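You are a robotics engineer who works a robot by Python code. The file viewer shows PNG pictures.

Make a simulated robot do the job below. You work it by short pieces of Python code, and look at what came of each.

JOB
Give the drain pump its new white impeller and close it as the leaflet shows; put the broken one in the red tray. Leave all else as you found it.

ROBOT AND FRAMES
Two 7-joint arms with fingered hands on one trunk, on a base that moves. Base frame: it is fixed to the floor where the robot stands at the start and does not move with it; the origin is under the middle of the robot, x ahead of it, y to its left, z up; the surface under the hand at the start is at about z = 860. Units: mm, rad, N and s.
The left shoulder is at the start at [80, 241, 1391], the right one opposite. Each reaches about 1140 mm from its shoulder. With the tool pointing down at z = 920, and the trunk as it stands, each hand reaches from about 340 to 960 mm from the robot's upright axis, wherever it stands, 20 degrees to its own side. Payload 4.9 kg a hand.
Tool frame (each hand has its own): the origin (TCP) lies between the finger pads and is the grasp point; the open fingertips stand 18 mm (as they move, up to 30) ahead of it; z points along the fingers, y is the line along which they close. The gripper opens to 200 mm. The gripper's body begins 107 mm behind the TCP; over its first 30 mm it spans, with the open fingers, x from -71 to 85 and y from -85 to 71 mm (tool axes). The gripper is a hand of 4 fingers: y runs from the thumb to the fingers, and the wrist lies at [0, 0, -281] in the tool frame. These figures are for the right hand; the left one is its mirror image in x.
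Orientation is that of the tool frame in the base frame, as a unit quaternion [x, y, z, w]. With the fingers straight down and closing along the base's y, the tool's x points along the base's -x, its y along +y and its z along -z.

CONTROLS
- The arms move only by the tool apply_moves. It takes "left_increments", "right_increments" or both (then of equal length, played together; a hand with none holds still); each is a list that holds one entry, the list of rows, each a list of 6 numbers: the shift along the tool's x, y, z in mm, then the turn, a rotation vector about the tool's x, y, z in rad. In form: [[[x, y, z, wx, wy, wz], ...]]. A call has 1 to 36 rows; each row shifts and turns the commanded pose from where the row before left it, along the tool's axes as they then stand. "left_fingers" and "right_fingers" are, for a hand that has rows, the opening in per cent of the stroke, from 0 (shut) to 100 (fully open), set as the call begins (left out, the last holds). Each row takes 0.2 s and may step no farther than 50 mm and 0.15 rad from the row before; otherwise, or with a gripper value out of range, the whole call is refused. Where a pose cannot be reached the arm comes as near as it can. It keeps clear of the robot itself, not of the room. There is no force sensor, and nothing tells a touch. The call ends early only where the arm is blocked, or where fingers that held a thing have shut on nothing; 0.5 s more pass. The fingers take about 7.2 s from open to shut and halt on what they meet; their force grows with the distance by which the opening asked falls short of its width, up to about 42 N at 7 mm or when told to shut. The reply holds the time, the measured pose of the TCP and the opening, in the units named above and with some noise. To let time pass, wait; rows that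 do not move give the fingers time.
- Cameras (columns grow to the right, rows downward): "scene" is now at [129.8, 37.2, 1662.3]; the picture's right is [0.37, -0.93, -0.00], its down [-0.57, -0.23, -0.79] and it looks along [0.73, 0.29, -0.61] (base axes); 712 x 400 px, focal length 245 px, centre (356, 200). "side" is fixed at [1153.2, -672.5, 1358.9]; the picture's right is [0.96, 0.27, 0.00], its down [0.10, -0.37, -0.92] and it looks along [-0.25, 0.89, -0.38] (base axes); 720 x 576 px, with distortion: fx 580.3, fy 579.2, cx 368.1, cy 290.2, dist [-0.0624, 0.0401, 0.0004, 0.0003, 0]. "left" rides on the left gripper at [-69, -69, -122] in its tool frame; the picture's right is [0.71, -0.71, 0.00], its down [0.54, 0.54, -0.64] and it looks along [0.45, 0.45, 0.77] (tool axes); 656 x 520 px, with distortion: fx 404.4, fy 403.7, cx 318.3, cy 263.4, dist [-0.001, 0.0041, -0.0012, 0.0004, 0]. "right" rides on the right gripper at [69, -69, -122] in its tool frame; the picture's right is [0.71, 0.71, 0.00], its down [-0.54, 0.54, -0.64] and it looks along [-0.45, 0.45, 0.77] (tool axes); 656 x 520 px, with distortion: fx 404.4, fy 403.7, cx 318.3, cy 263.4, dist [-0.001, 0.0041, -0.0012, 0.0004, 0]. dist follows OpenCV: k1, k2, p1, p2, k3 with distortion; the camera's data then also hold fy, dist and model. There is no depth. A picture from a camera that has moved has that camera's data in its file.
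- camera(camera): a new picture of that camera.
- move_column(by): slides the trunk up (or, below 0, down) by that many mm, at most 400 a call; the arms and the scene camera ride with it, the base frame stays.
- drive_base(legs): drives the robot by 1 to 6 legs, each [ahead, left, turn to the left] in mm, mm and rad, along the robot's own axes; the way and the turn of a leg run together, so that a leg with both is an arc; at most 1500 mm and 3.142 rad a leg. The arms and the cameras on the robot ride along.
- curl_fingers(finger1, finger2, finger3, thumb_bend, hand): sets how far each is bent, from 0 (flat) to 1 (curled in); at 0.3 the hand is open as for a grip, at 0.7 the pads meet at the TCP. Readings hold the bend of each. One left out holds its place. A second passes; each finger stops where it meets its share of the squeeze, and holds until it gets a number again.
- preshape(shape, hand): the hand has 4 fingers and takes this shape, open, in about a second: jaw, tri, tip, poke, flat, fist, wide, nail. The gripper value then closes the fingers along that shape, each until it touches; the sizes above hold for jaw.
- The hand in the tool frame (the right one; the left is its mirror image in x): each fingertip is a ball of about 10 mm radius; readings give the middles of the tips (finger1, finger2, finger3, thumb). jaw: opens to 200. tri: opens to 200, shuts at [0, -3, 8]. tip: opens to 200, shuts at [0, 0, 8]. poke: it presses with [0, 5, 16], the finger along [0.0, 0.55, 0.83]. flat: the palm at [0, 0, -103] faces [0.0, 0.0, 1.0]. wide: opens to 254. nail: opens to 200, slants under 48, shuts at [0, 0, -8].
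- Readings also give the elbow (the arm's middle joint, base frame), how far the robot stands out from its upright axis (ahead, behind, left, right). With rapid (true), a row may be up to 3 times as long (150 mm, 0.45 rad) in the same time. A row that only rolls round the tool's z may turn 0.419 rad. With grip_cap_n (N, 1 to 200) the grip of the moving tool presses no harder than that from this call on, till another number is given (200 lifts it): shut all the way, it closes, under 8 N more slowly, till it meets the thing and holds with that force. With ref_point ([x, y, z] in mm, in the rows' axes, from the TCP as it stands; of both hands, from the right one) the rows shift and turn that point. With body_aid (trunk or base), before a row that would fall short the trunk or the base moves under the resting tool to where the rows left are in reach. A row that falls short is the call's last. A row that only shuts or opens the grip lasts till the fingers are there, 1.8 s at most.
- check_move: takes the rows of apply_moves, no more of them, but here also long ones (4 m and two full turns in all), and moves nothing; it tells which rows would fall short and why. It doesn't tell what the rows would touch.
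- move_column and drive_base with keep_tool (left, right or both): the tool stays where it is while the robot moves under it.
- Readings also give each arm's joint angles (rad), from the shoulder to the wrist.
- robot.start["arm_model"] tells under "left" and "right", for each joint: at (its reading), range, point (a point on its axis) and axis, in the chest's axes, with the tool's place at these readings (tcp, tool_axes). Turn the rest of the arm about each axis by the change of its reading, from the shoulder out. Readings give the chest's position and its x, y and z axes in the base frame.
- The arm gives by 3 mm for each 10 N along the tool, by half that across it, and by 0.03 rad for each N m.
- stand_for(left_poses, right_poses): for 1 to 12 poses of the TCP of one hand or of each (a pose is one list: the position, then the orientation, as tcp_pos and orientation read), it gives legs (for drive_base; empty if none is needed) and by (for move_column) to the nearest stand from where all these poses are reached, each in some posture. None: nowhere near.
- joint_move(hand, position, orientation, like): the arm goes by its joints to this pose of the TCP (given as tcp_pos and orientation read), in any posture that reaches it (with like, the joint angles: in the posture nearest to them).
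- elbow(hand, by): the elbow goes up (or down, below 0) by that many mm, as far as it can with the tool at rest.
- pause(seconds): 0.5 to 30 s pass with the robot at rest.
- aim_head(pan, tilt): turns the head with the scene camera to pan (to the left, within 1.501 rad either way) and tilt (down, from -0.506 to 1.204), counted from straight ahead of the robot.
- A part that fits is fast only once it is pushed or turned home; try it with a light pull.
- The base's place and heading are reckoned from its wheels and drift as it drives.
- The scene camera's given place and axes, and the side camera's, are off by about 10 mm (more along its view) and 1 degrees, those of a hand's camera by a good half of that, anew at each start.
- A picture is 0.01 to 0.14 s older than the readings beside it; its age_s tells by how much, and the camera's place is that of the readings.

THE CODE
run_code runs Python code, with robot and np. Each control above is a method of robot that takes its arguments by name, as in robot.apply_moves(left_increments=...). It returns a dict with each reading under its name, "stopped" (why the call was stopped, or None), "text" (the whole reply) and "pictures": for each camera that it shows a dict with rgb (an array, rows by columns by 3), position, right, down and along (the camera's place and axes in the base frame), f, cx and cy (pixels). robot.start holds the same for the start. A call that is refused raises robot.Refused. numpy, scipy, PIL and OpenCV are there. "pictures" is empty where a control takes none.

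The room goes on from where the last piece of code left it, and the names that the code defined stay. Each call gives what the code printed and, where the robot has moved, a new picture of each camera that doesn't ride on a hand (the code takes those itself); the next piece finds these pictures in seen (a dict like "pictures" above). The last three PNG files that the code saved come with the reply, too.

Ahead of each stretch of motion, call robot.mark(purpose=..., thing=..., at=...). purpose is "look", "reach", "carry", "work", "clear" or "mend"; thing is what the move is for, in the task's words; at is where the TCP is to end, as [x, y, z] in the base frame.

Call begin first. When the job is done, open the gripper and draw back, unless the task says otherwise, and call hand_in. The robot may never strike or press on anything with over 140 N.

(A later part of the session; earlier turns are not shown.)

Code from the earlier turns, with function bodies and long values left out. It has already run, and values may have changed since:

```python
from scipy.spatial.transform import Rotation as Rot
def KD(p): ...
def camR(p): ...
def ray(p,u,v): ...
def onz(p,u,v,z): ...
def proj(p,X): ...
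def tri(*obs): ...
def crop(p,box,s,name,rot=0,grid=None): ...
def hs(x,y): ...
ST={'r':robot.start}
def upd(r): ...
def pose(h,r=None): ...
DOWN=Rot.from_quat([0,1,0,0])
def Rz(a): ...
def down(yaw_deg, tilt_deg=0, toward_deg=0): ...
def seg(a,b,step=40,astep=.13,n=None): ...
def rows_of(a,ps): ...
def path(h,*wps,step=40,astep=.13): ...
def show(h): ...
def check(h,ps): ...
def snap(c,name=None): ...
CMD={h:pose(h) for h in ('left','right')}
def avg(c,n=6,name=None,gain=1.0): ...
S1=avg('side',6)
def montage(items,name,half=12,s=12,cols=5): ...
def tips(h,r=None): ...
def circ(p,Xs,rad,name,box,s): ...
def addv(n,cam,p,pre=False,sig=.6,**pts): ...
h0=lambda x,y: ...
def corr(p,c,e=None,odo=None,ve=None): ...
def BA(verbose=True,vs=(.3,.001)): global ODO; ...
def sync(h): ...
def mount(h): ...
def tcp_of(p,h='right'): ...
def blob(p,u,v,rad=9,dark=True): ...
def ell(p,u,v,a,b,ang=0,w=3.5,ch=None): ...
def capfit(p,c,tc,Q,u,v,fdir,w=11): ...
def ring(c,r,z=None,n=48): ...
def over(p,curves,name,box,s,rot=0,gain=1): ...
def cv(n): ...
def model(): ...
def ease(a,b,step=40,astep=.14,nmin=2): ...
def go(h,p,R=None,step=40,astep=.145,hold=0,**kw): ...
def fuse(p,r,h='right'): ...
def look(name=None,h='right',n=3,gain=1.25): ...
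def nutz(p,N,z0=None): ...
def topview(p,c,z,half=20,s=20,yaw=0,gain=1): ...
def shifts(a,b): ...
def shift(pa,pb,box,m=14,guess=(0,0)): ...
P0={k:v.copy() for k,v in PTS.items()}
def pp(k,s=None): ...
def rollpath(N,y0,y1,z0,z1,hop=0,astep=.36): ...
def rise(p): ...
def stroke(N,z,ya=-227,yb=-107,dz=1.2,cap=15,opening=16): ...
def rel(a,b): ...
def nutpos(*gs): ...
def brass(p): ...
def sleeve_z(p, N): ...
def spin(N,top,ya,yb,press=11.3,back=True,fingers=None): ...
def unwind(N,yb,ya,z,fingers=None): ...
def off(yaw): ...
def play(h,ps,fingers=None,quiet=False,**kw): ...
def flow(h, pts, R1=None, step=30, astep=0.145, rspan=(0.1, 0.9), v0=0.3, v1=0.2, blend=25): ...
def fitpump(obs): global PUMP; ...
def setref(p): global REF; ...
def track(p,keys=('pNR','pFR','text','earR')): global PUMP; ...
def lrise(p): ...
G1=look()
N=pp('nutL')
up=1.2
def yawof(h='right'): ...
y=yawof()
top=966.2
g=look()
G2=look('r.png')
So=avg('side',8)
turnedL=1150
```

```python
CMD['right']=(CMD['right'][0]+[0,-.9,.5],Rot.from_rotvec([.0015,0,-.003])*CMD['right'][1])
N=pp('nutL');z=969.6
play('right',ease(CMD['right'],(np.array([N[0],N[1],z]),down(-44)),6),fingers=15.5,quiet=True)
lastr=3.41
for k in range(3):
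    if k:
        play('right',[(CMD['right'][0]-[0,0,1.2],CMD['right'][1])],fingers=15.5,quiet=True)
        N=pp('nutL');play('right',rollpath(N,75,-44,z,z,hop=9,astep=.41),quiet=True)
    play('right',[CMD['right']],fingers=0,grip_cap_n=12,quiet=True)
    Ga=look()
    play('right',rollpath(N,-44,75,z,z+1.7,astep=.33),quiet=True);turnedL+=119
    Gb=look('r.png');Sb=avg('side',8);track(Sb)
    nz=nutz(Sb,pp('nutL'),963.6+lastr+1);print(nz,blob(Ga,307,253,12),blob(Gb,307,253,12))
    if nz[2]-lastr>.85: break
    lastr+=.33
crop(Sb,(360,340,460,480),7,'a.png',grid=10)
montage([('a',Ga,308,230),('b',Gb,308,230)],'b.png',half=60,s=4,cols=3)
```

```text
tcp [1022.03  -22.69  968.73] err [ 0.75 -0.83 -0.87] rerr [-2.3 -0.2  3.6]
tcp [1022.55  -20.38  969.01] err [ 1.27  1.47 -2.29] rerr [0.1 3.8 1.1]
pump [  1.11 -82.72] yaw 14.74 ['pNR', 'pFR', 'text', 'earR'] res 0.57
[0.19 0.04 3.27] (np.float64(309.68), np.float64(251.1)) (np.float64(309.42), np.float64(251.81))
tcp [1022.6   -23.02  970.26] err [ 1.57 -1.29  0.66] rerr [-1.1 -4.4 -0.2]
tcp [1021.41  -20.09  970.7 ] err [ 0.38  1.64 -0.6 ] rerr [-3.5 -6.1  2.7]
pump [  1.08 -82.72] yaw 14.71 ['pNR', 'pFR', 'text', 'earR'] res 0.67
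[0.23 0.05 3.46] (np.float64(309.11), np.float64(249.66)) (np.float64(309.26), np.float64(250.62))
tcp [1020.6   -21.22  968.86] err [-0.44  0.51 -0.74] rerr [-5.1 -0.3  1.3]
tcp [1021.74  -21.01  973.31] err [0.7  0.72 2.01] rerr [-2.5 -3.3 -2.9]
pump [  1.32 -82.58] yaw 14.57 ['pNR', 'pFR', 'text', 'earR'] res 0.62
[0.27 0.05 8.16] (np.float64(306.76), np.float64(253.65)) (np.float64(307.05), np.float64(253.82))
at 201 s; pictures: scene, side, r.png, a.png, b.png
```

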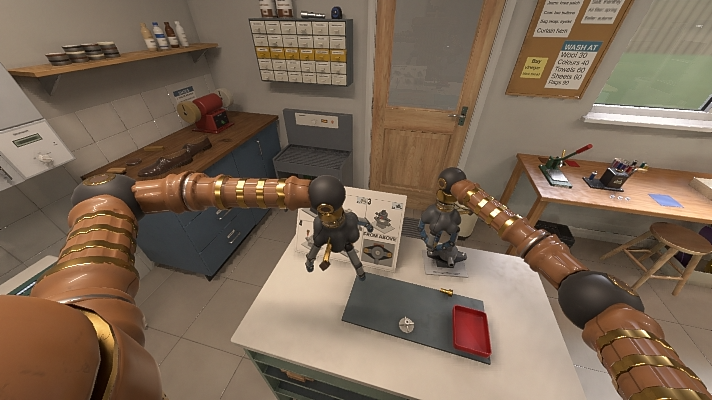

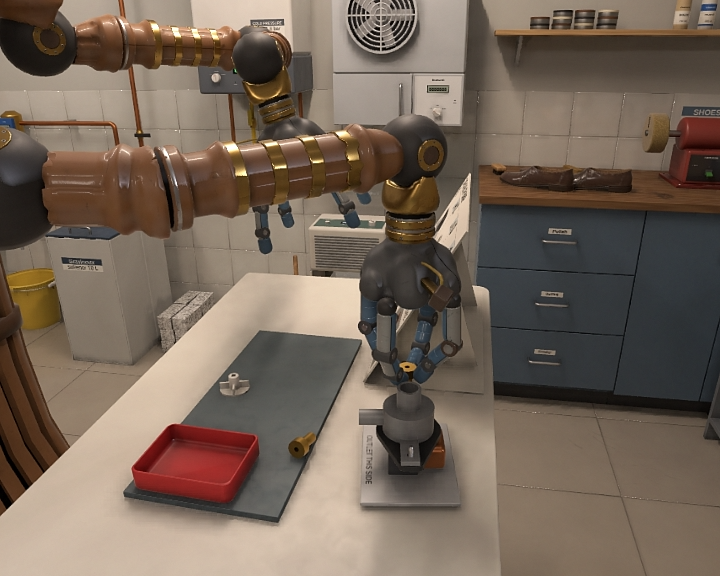

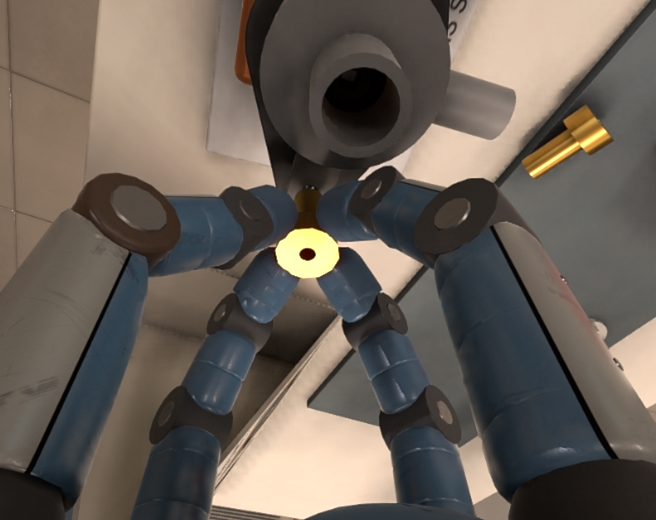

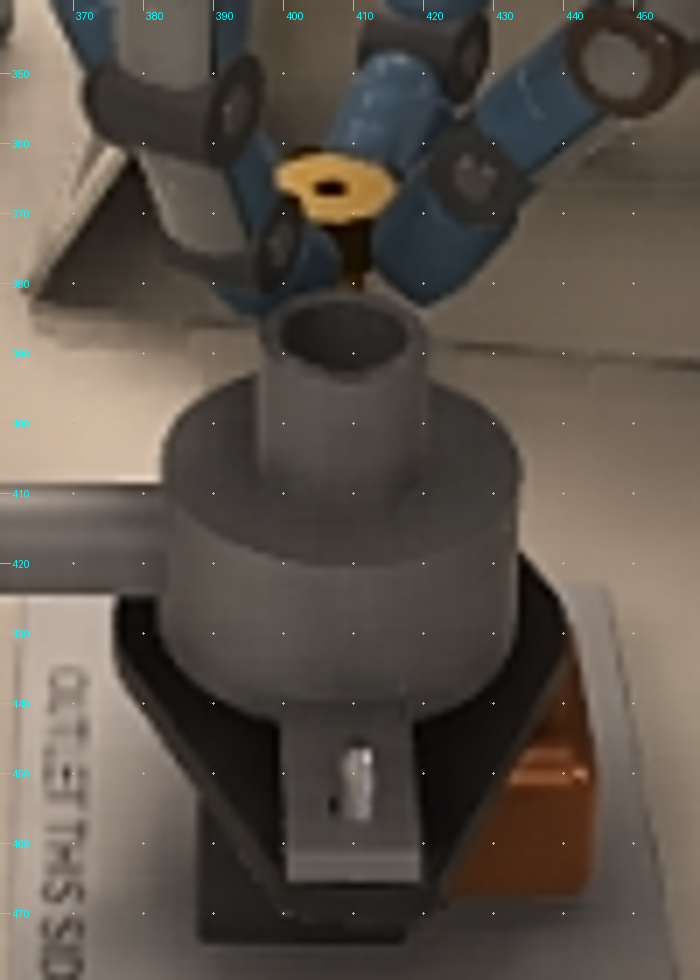

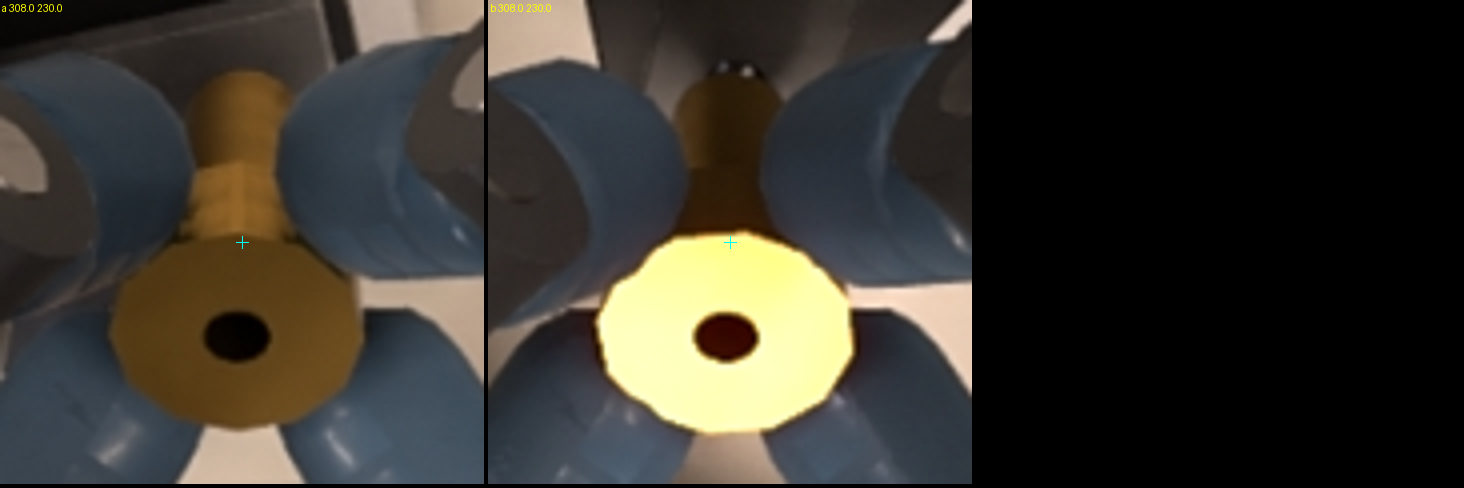

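```python
CMD['right']=(CMD['right'][0]+[.4,.3,1.2],Rot.from_rotvec([-.002,-.0015,0])*CMD['right'][1])
SPOT_L=np.array([865.,10]);robot.mark(purpose='carry',thing='left thumb nut',at=[865,10,909])
c=CMD['right'][0]
play('right',flow('right',[[c[0],c[1],998],[940,0,990],[865,10,950],[865,10,917]],down(67),step=17,rspan=(.2,.85),v0=.2,blend=10))
Gc=look('r.png');Sc=avg('side',6);print(Gc['tips'])
a,Q=Gc['tcp'];b=blob(Gc,307,253,12);qs=corr(Sc,'side');u,v=proj(qs,a-[0,0,1.6])[0];bs=blob(Sc,u,v,3.6);T,e=tri((corr(Gc,'right'),*b),(qs,*bs));print(b,bs,T,e)
def nutmodel(T,ax=(0,0,1)):
    ax=np.array(ax,float);ax/=np.linalg.norm(ax);e1=np.cross(ax,[.6,.8,.1]);e1/=np.linalg.norm(e1);e2=np.cross(ax,e1);t=np.linspace(0,2*np.pi,49)[:,None]
    return [T-s*ax+r*(e1*np.cos(t)+e2*np.sin(t)) for s,r in ((0,12.3),(14,12.3),(40,6.5),(0,3))]
T=onz(corr(Gc,'right'),*b,a[2]-1.6)
over(corr(Gc,'right'),nutmodel(T),'a.png',(248,160,368,290),7)
u,v=int(u),int(v);over(qs,nutmodel(T),'b.png',(u-40,v-30,u+40,v+50),10)
```

```text
right t 204.5 pos [866.3  10.4 917.3] err [1.3 0.4 0.3] rerr [ 0.001 -0.004 -0.   ] w 21.7 q [0.372, 1.038, -1.419, 1.567, 1.026, -1.695, -1.625]
tcp [866.05  10.86 917.13] err [1.05 0.86 0.13] rerr [ 0.7 -3.7  0.9]
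[[ 19.1   0.    8.9]
 [  0.3  18.3   7.1]
 [-19.2  -0.5   7.4]
 [  0.6 -19.1   6.9]]
(np.float64(304.89), np.float64(253.36)) (np.float64(307.68), np.float64(374.89)) [866.718  10.493 915.251] [0.1, 0.1]
at 204 s; pictures: scene, side, r.png, a.png, b.png
```

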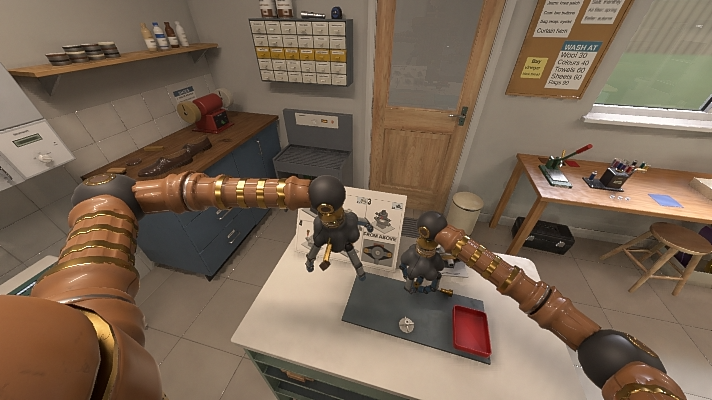

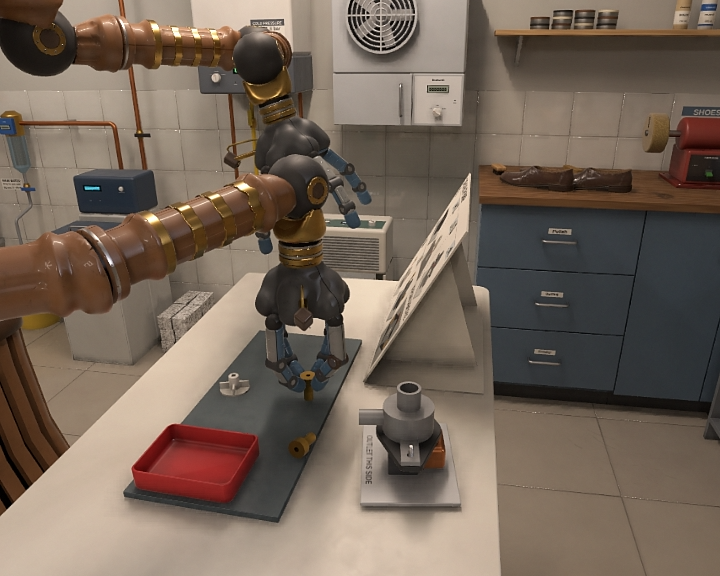

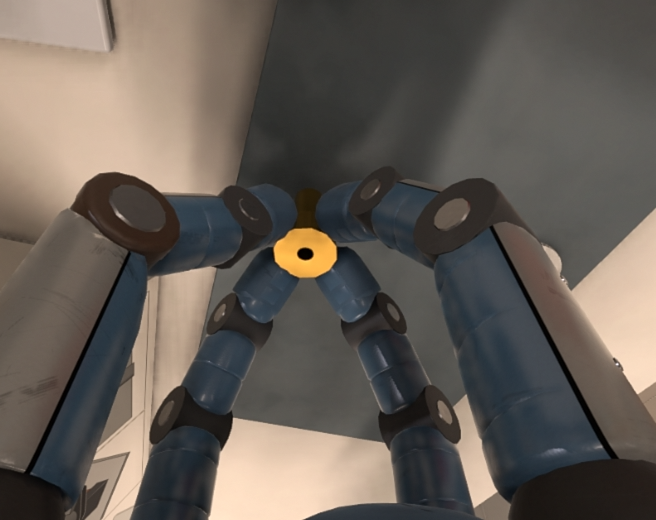

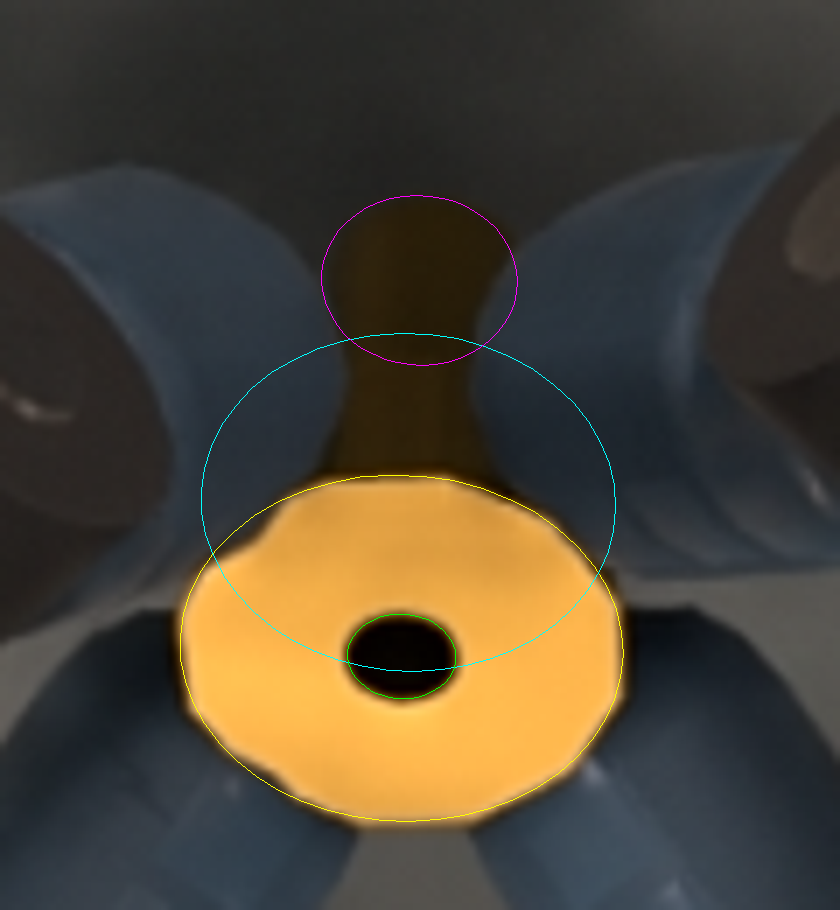

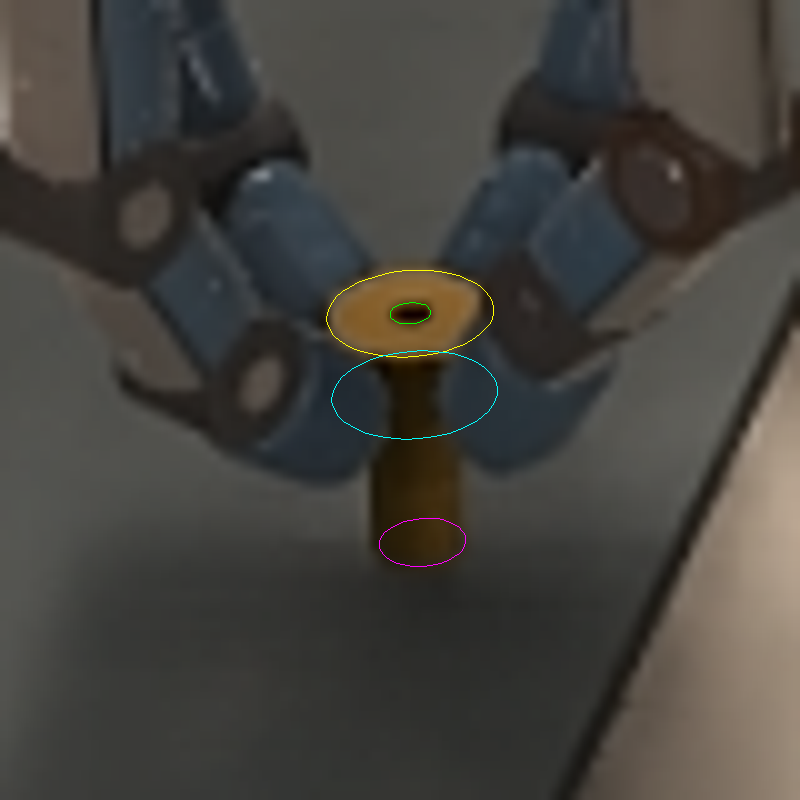

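```python
go('right',[865,10,909],step=3.5,quiet=True)
Gd=look();print(blob(Gd,307,253,12))
robot.mark(purpose='clear',thing='left thumb nut',at=[865,10,945])
play('right',[CMD['right']],fingers=20,quiet=True)
Ge=look();b=blob(Ge,307,253,12);NUT_L=onz(corr(Ge,'right'),*b,908.2);print(b,NUT_L)
I=pp('inlet');robot.mark(purpose='reach',thing='pump cover',at=[float(I[0]),float(I[1]),970])
play('right',flow('right',[[865,10,975],[960,-40,1012],[I[0],I[1],1008]],down(-30),step=26,rspan=(.14,1),blend=30),fingers=24)
G=look('r.png');q=corr(G,'right');Sn=avg('side',8);track(Sn)
e=ell(G,*proj(q,pp('inlet'))[0],25,21);print(e,onz(q,e[0],e[1]+.6,977.6),pp('inlet'))
```

```text
tcp [864.84   9.85 910.28] err [-0.16 -0.15  1.28] rerr [ 1.2 -3.2  1.1]
(np.float64(305.02), np.float64(253.58))
tcp [864.82  10.32 909.76] err [-0.18  0.32  0.76] rerr [ 0.8 -3.   1. ]
(np.float64(306.57), np.float64(254.09)) [864.76    9.753 908.2  ]
right t 210.7 pos [1036.   -80.5 1006.4] err [-0.45  -1.254 -1.6  ] rerr [ 0.002  0.001 -0.002] w 48.3 q [0.229, 1.15, -1.03, 1.068, 0.932, -1.782, -0.394]
tcp [1036.32  -80.1  1006.21] err [-0.12 -0.86 -1.79] rerr [ 3.1  1.6 -3.3]
pump [  1.09 -82.25] yaw 14.94 ['pNR', 'pFR', 'text', 'earR'] res 0.39
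(307.67, 216.25, 23.8, 25.88, np.float64(2.26)) [1036.3    -79.858  977.6  ] [1036.219  -78.907  977.588]
at 211 s; pictures: scene, side, r.png
```

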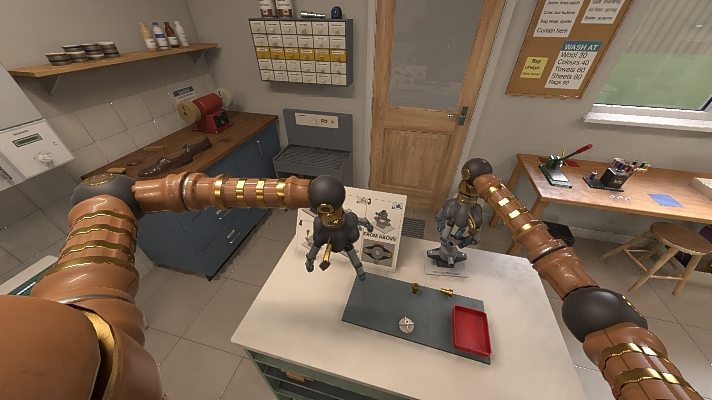

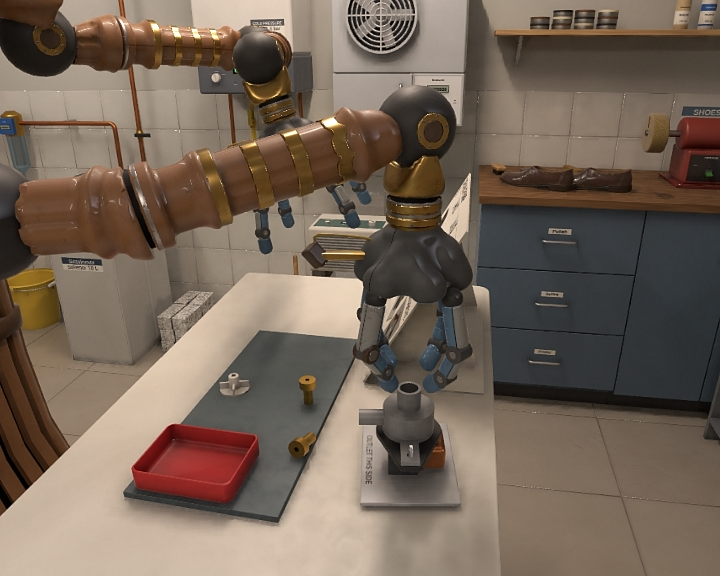

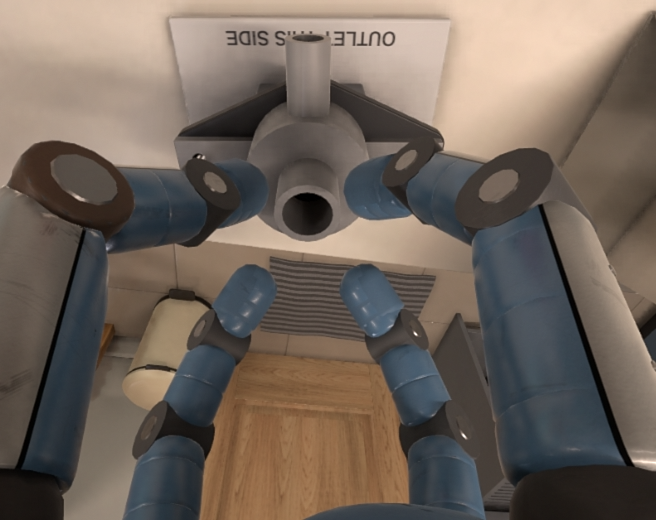

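```python
CMD['right']=(CMD['right'][0]+[0,-.5,-1.2],CMD['right'][1]);Gcov0=G;Scov0=Sn
go('right',[1036.3,-79.6,972],step=12,quiet=True)
play('right',[CMD['right']],fingers=0,grip_cap_n=15)
Gcov1=look('b.png');Scov1=avg('side',8);print(Gcov1['tips'])
robot.mark(purpose='carry',thing='pump cover',at=[1020,-285,916])
go('right',[1036.3,-79.6,980],step=3)
Gcov2=look('r.png');Scov2=avg('side',8);track(Scov2,('pNR','pFR','text'))
crop(Scov2,(350,350,480,520),6,'a.png',grid=10)
```

```text
right t 213.9 pos [1036.5  -79.1  972.1] err [0.2 0.5 0.1] rerr [ 0.002  0.001 -0.002] w 24.9 q [0.225, 1.126, -1.061, 1.035, 0.923, -1.724, -0.407]
tcp [1036.91  -79.06  972.68] err [0.61 0.54 0.68] rerr [ 2.2  0.6 -2.3]
[[ 20.7  -0.7   7.1]
 [ -0.4  21.1   6.9]
 [-21.7  -0.4   7.6]
 [  0.1 -21.6   7.7]]
right t 215.0 pos [1036.1  -79.7  981.3] err [-0.2 -0.1  1.3] rerr [ 0.004 -0.001 -0.   ] w 24.9 q [0.229, 1.131, -1.054, 1.047, 0.925, -1.738, -0.403]
tcp [1036.56  -79.56  981.21] err [0.26 0.04 1.21] rerr [ 2.4 -0.9 -1.6]
pump [  1.28 -82.28] yaw 14.9 ['pNR', 'pFR', 'text'] res 0.35
at 215 s; pictures: scene, side, b.png, r.png, a.png
```

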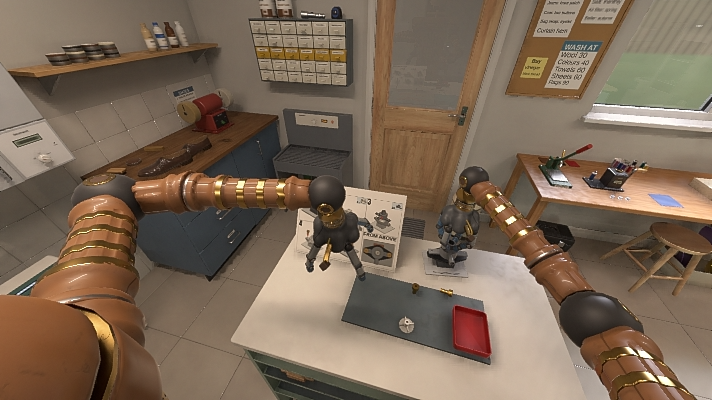

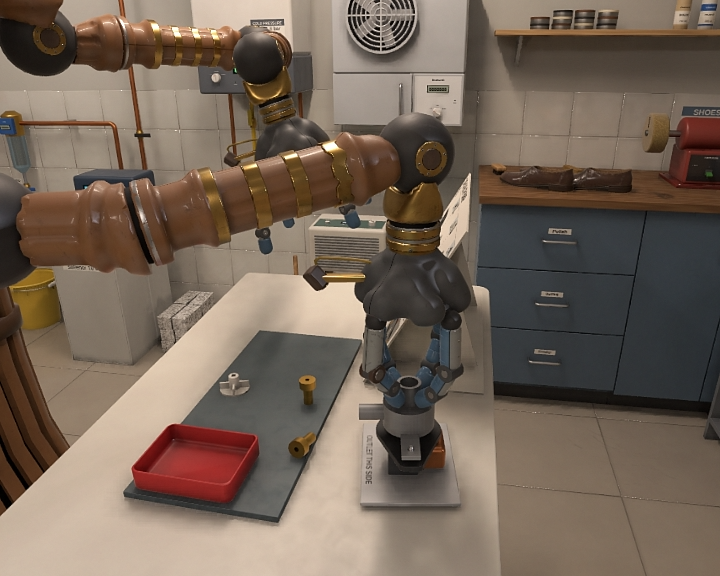

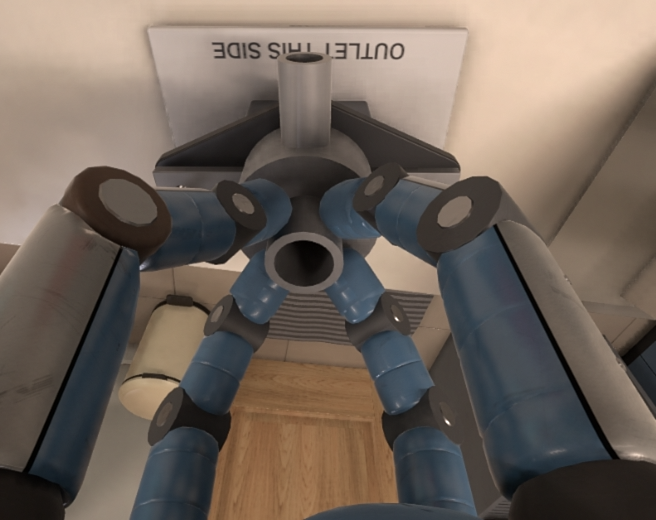

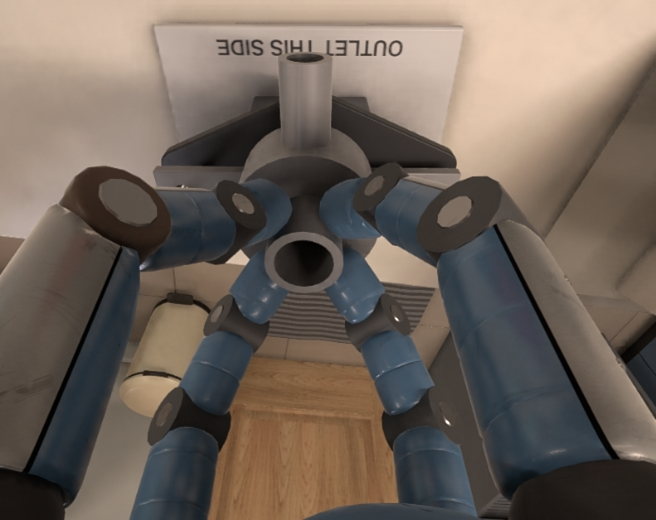

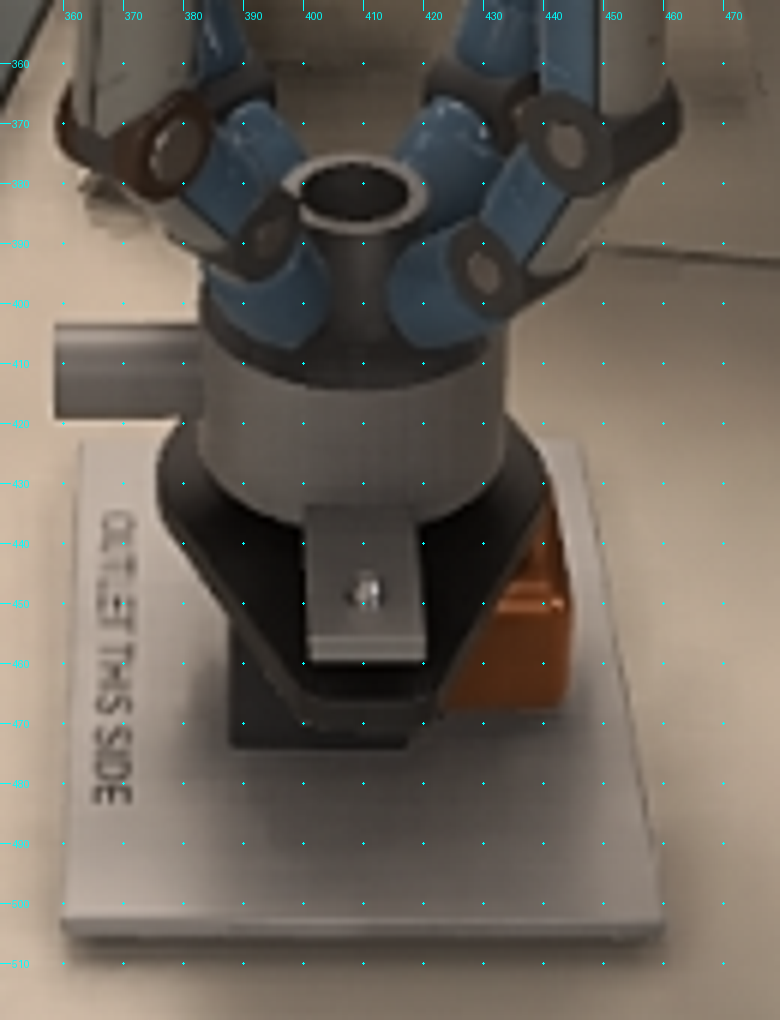

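```python
play('right',flow('right',[[1036.3,-79.6,1022],[1020,-290,1005],[1020,-290,925]],step=26,blend=10,v1=.25)+[(np.array([1020,-290,z]),CMD['right'][1]) for z in (921,918,916)])
G=look('r.png');Sn=avg('side',8);print(shift(Gcov2,G,(275,45,335,150),8),G['tips'])
crop(Sn,(330,350,480,576),5,'a.png',grid=10)
```

```text
right t 219.2 pos [1019.8 -290.7  918.1] err [-0.2 -0.7  2.1] rerr [ 0.002  0.001 -0.   ] w 25.4 q [0.565, 1.031, -1.117, 1.138, 0.892, -1.693, -0.646]
tcp [1020.86 -289.98  917.34] err [0.86 0.02 1.34] rerr [ 2.4  1.  -1.5]
(array([-0.93, -0.33]), 0.725) [[ 20.7  -0.7   7.1]
 [  0.1  20.3   7.6]
 [-21.7  -0.4   7.6]
 [  0.7 -22.1   7.3]]
at 219 s; pictures: scene, side, r.png, a.png
```

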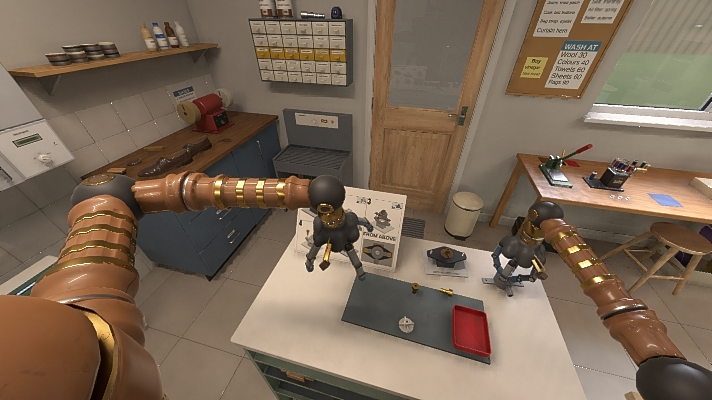

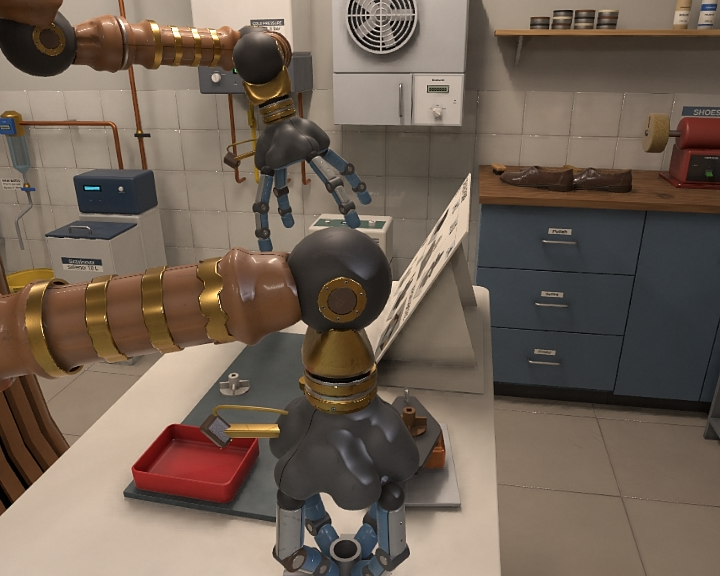

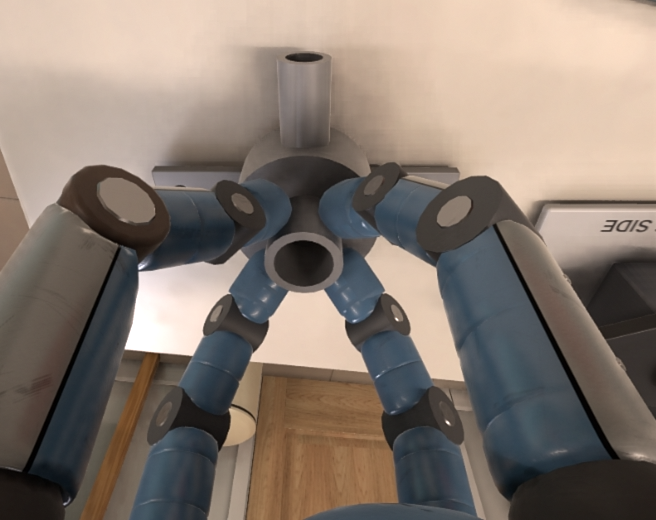

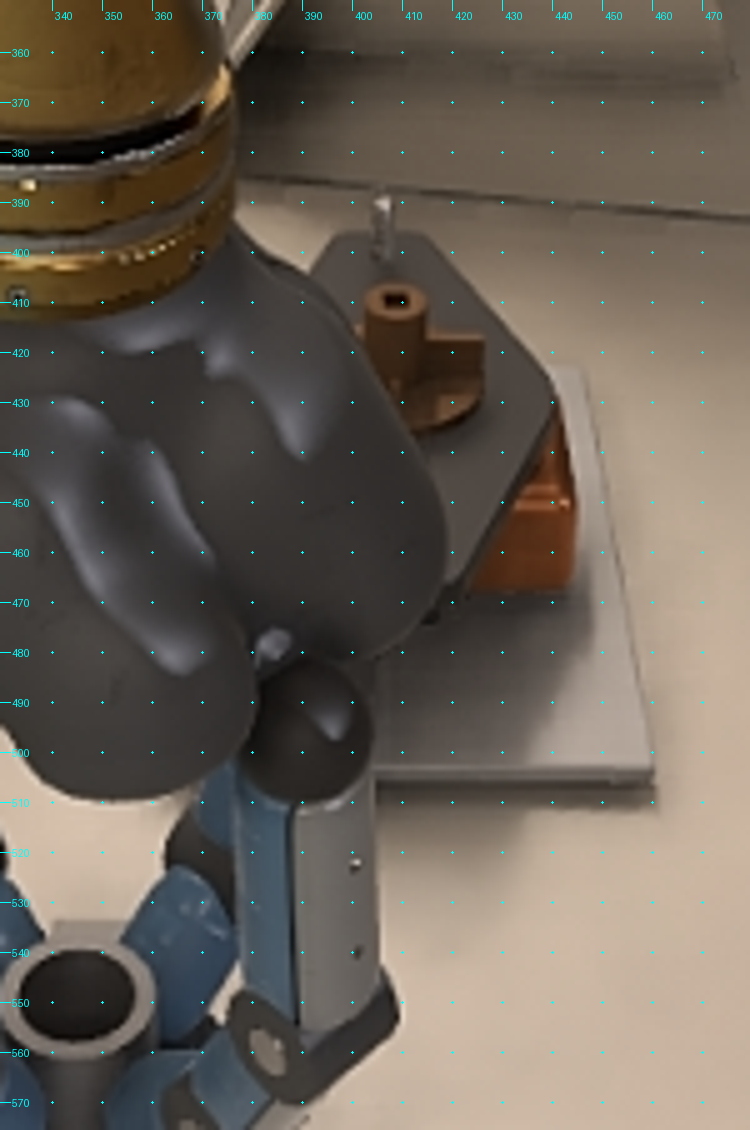

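```python
play('right',[(np.array([1020,-290,914.8]),CMD['right'][1])],quiet=True);g=look()
robot.mark(purpose='clear',thing='pump cover',at=[1020,-290,960])
play('right',[CMD['right']],fingers=22,quiet=True);Gcov3=look()
e=ell(Gcov3,304,263,29,23);COV=onz(corr(Gcov3,'right'),e[0],e[1]+.6,922.5);print(e,COV)
I=pp('inlet');robot.mark(purpose='reach',thing='broken impeller',at=[float(I[0]),float(I[1]),945])
play('right',flow('right',[[1020,-290,985],[I[0],I[1],995]],step=30,blend=30))
Gi0=look('r.png');Si0=avg('side',8);track(Si0,('pNR','pFR','text'))
crop(Si0,(360,380,460,480),9,'a.png',grid=10);crop(Gi0,(170,100,450,260),5,'b.png',grid=10)
```

```text
tcp [1020.01 -291.07  915.92] err [ 0.01 -1.07  1.12] rerr [ 3.9 -0.  -2. ]
tcp [1020.01 -291.02  916.32] err [ 0.01 -1.02  1.52] rerr [ 3.9 -0.  -1.1]
(303.36, 262.02, 26.53, 29.38, np.float64(1.69)) [1017.652 -292.403  922.5  ]
right t 223.8 pos [1036.6  -78.2  998. ] err [0.194 0.745 3.   ] rerr [ 0.001  0.002 -0.002] w 43.3 q [0.225, 1.143, -1.037, 1.059, 0.927, -1.768, -0.398]
tcp [1037.1   -78.36  997.5 ] err [0.7  0.58 2.5 ] rerr [ 0.6  0.3 -2. ]
pump [  0.72 -82.42] yaw 15.09 ['pNR', 'pFR'] res 0.36
at 224 s; pictures: scene, side, r.png, a.png, b.png
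```

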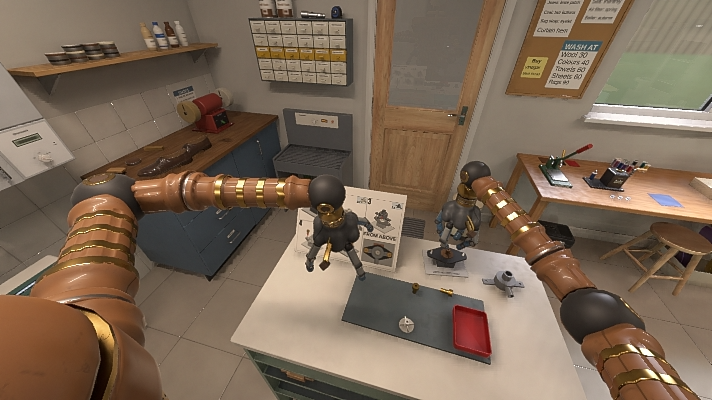

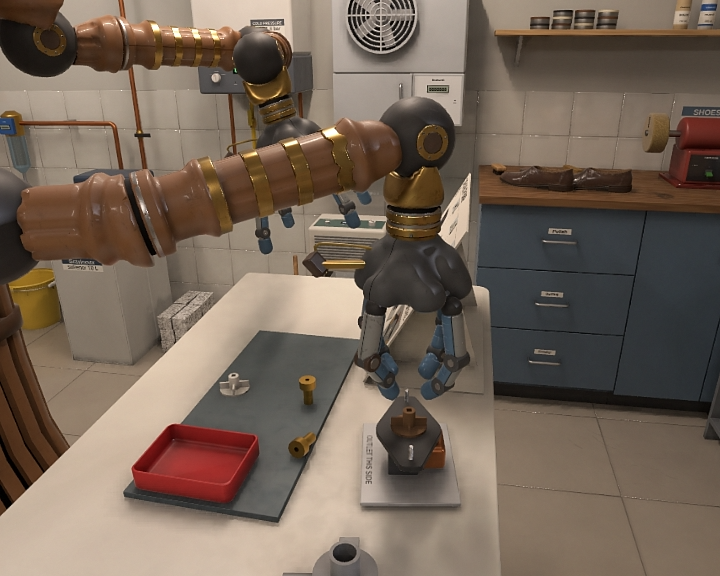

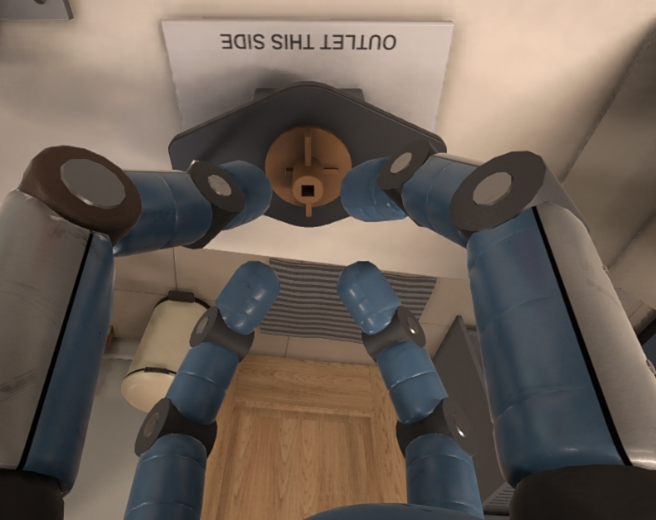

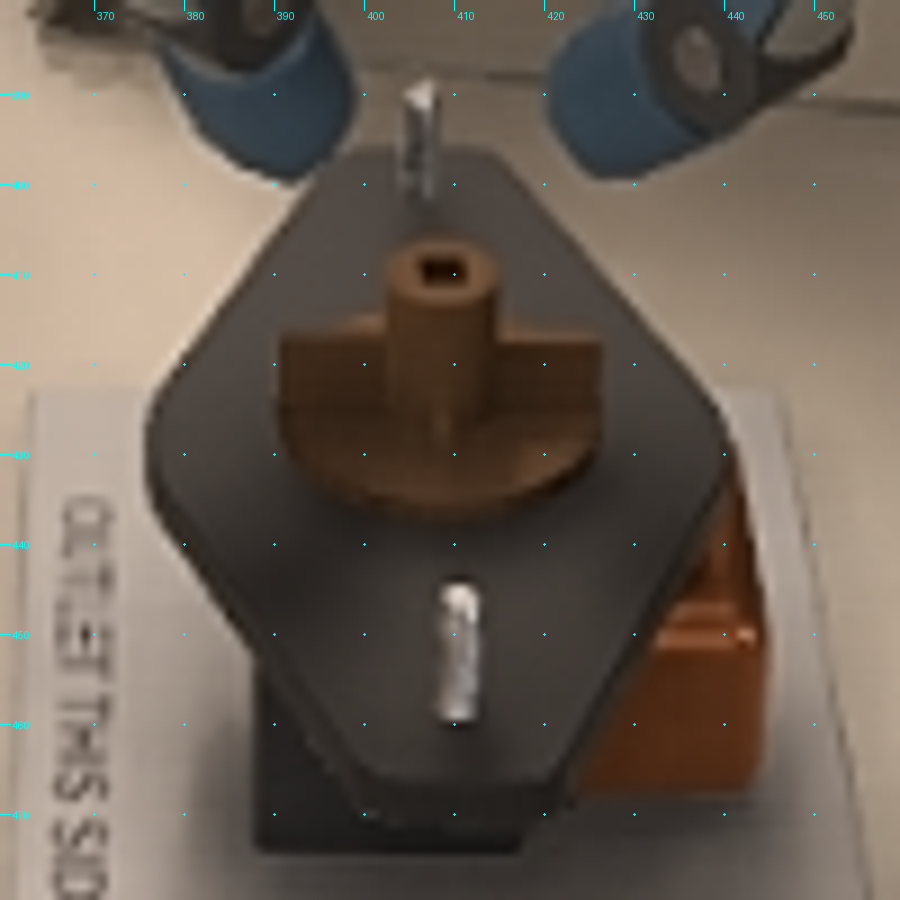

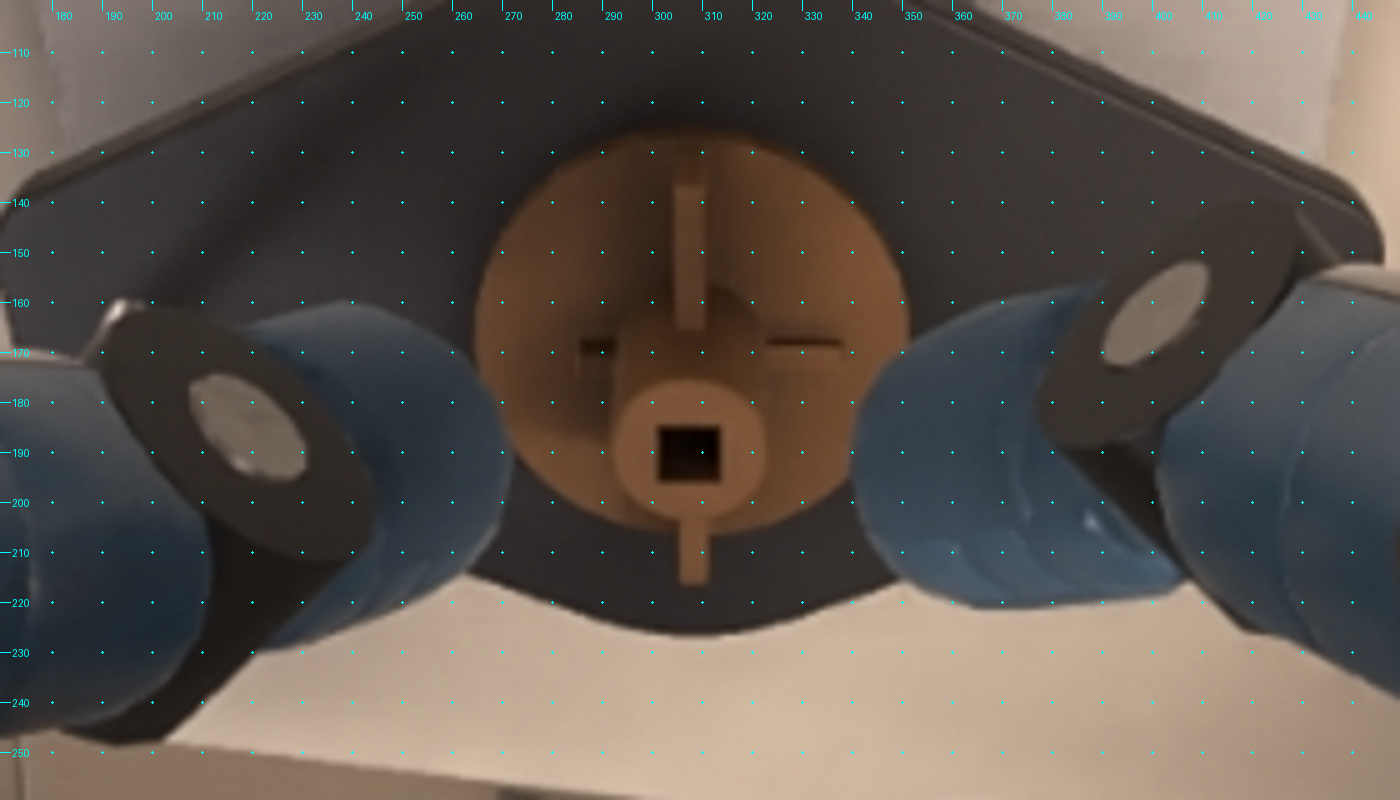

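```python
q=corr(Gi0,'right');qs=corr(Si0,'side');b=blob(Gi0,307,190,11);bs=blob(Si0,408.6,409.5,4.2)
T,e=tri((q,*b),(qs,*bs));print(b,bs,T,e,pp('inlet'))
def impmodel(T,yaw,H=26,ax=None):
    Rm=Rz(np.radians(yaw)) if ax is None else ax
    C=[ring(np.zeros(3),7.5),ring(np.zeros(3),22,-H+2.5),ring(np.zeros(3),22,-H),np.array([[3.1,3.1,0],[3.1,-3.1,0],[-3.1,-3.1,0],[-3.1,3.1,0],[3.1,3.1,0]])]
    for k in range(4): C.append(Rz(k*np.pi/2).apply([[7.4,1.5,-11.5],[22,1.5,-11.5],[22,-1.5,-11.5],[7.4,-1.5,-11.5]]))
    return [T+Rm.apply(c) for c in C]
over(q,impmodel(T,15),'a.png',(250,110,365,230),9);over(qs,impmodel(T,15),'b.png',(380,395,440,445),16)
Told=T
over(corr(S1,'side'),impmodel(P0['imp'],31),'c.png',(205,360,265,405),16)
```

```text
(np.float64(307.31), np.float64(190.28)) (np.float64(408.75), np.float64(409.21)) [1037.305  -78.863  945.155] [0.2, 0.2] [1035.844  -79.08   977.588]
at 224 s; pictures: a.png, b.png, c.png
```

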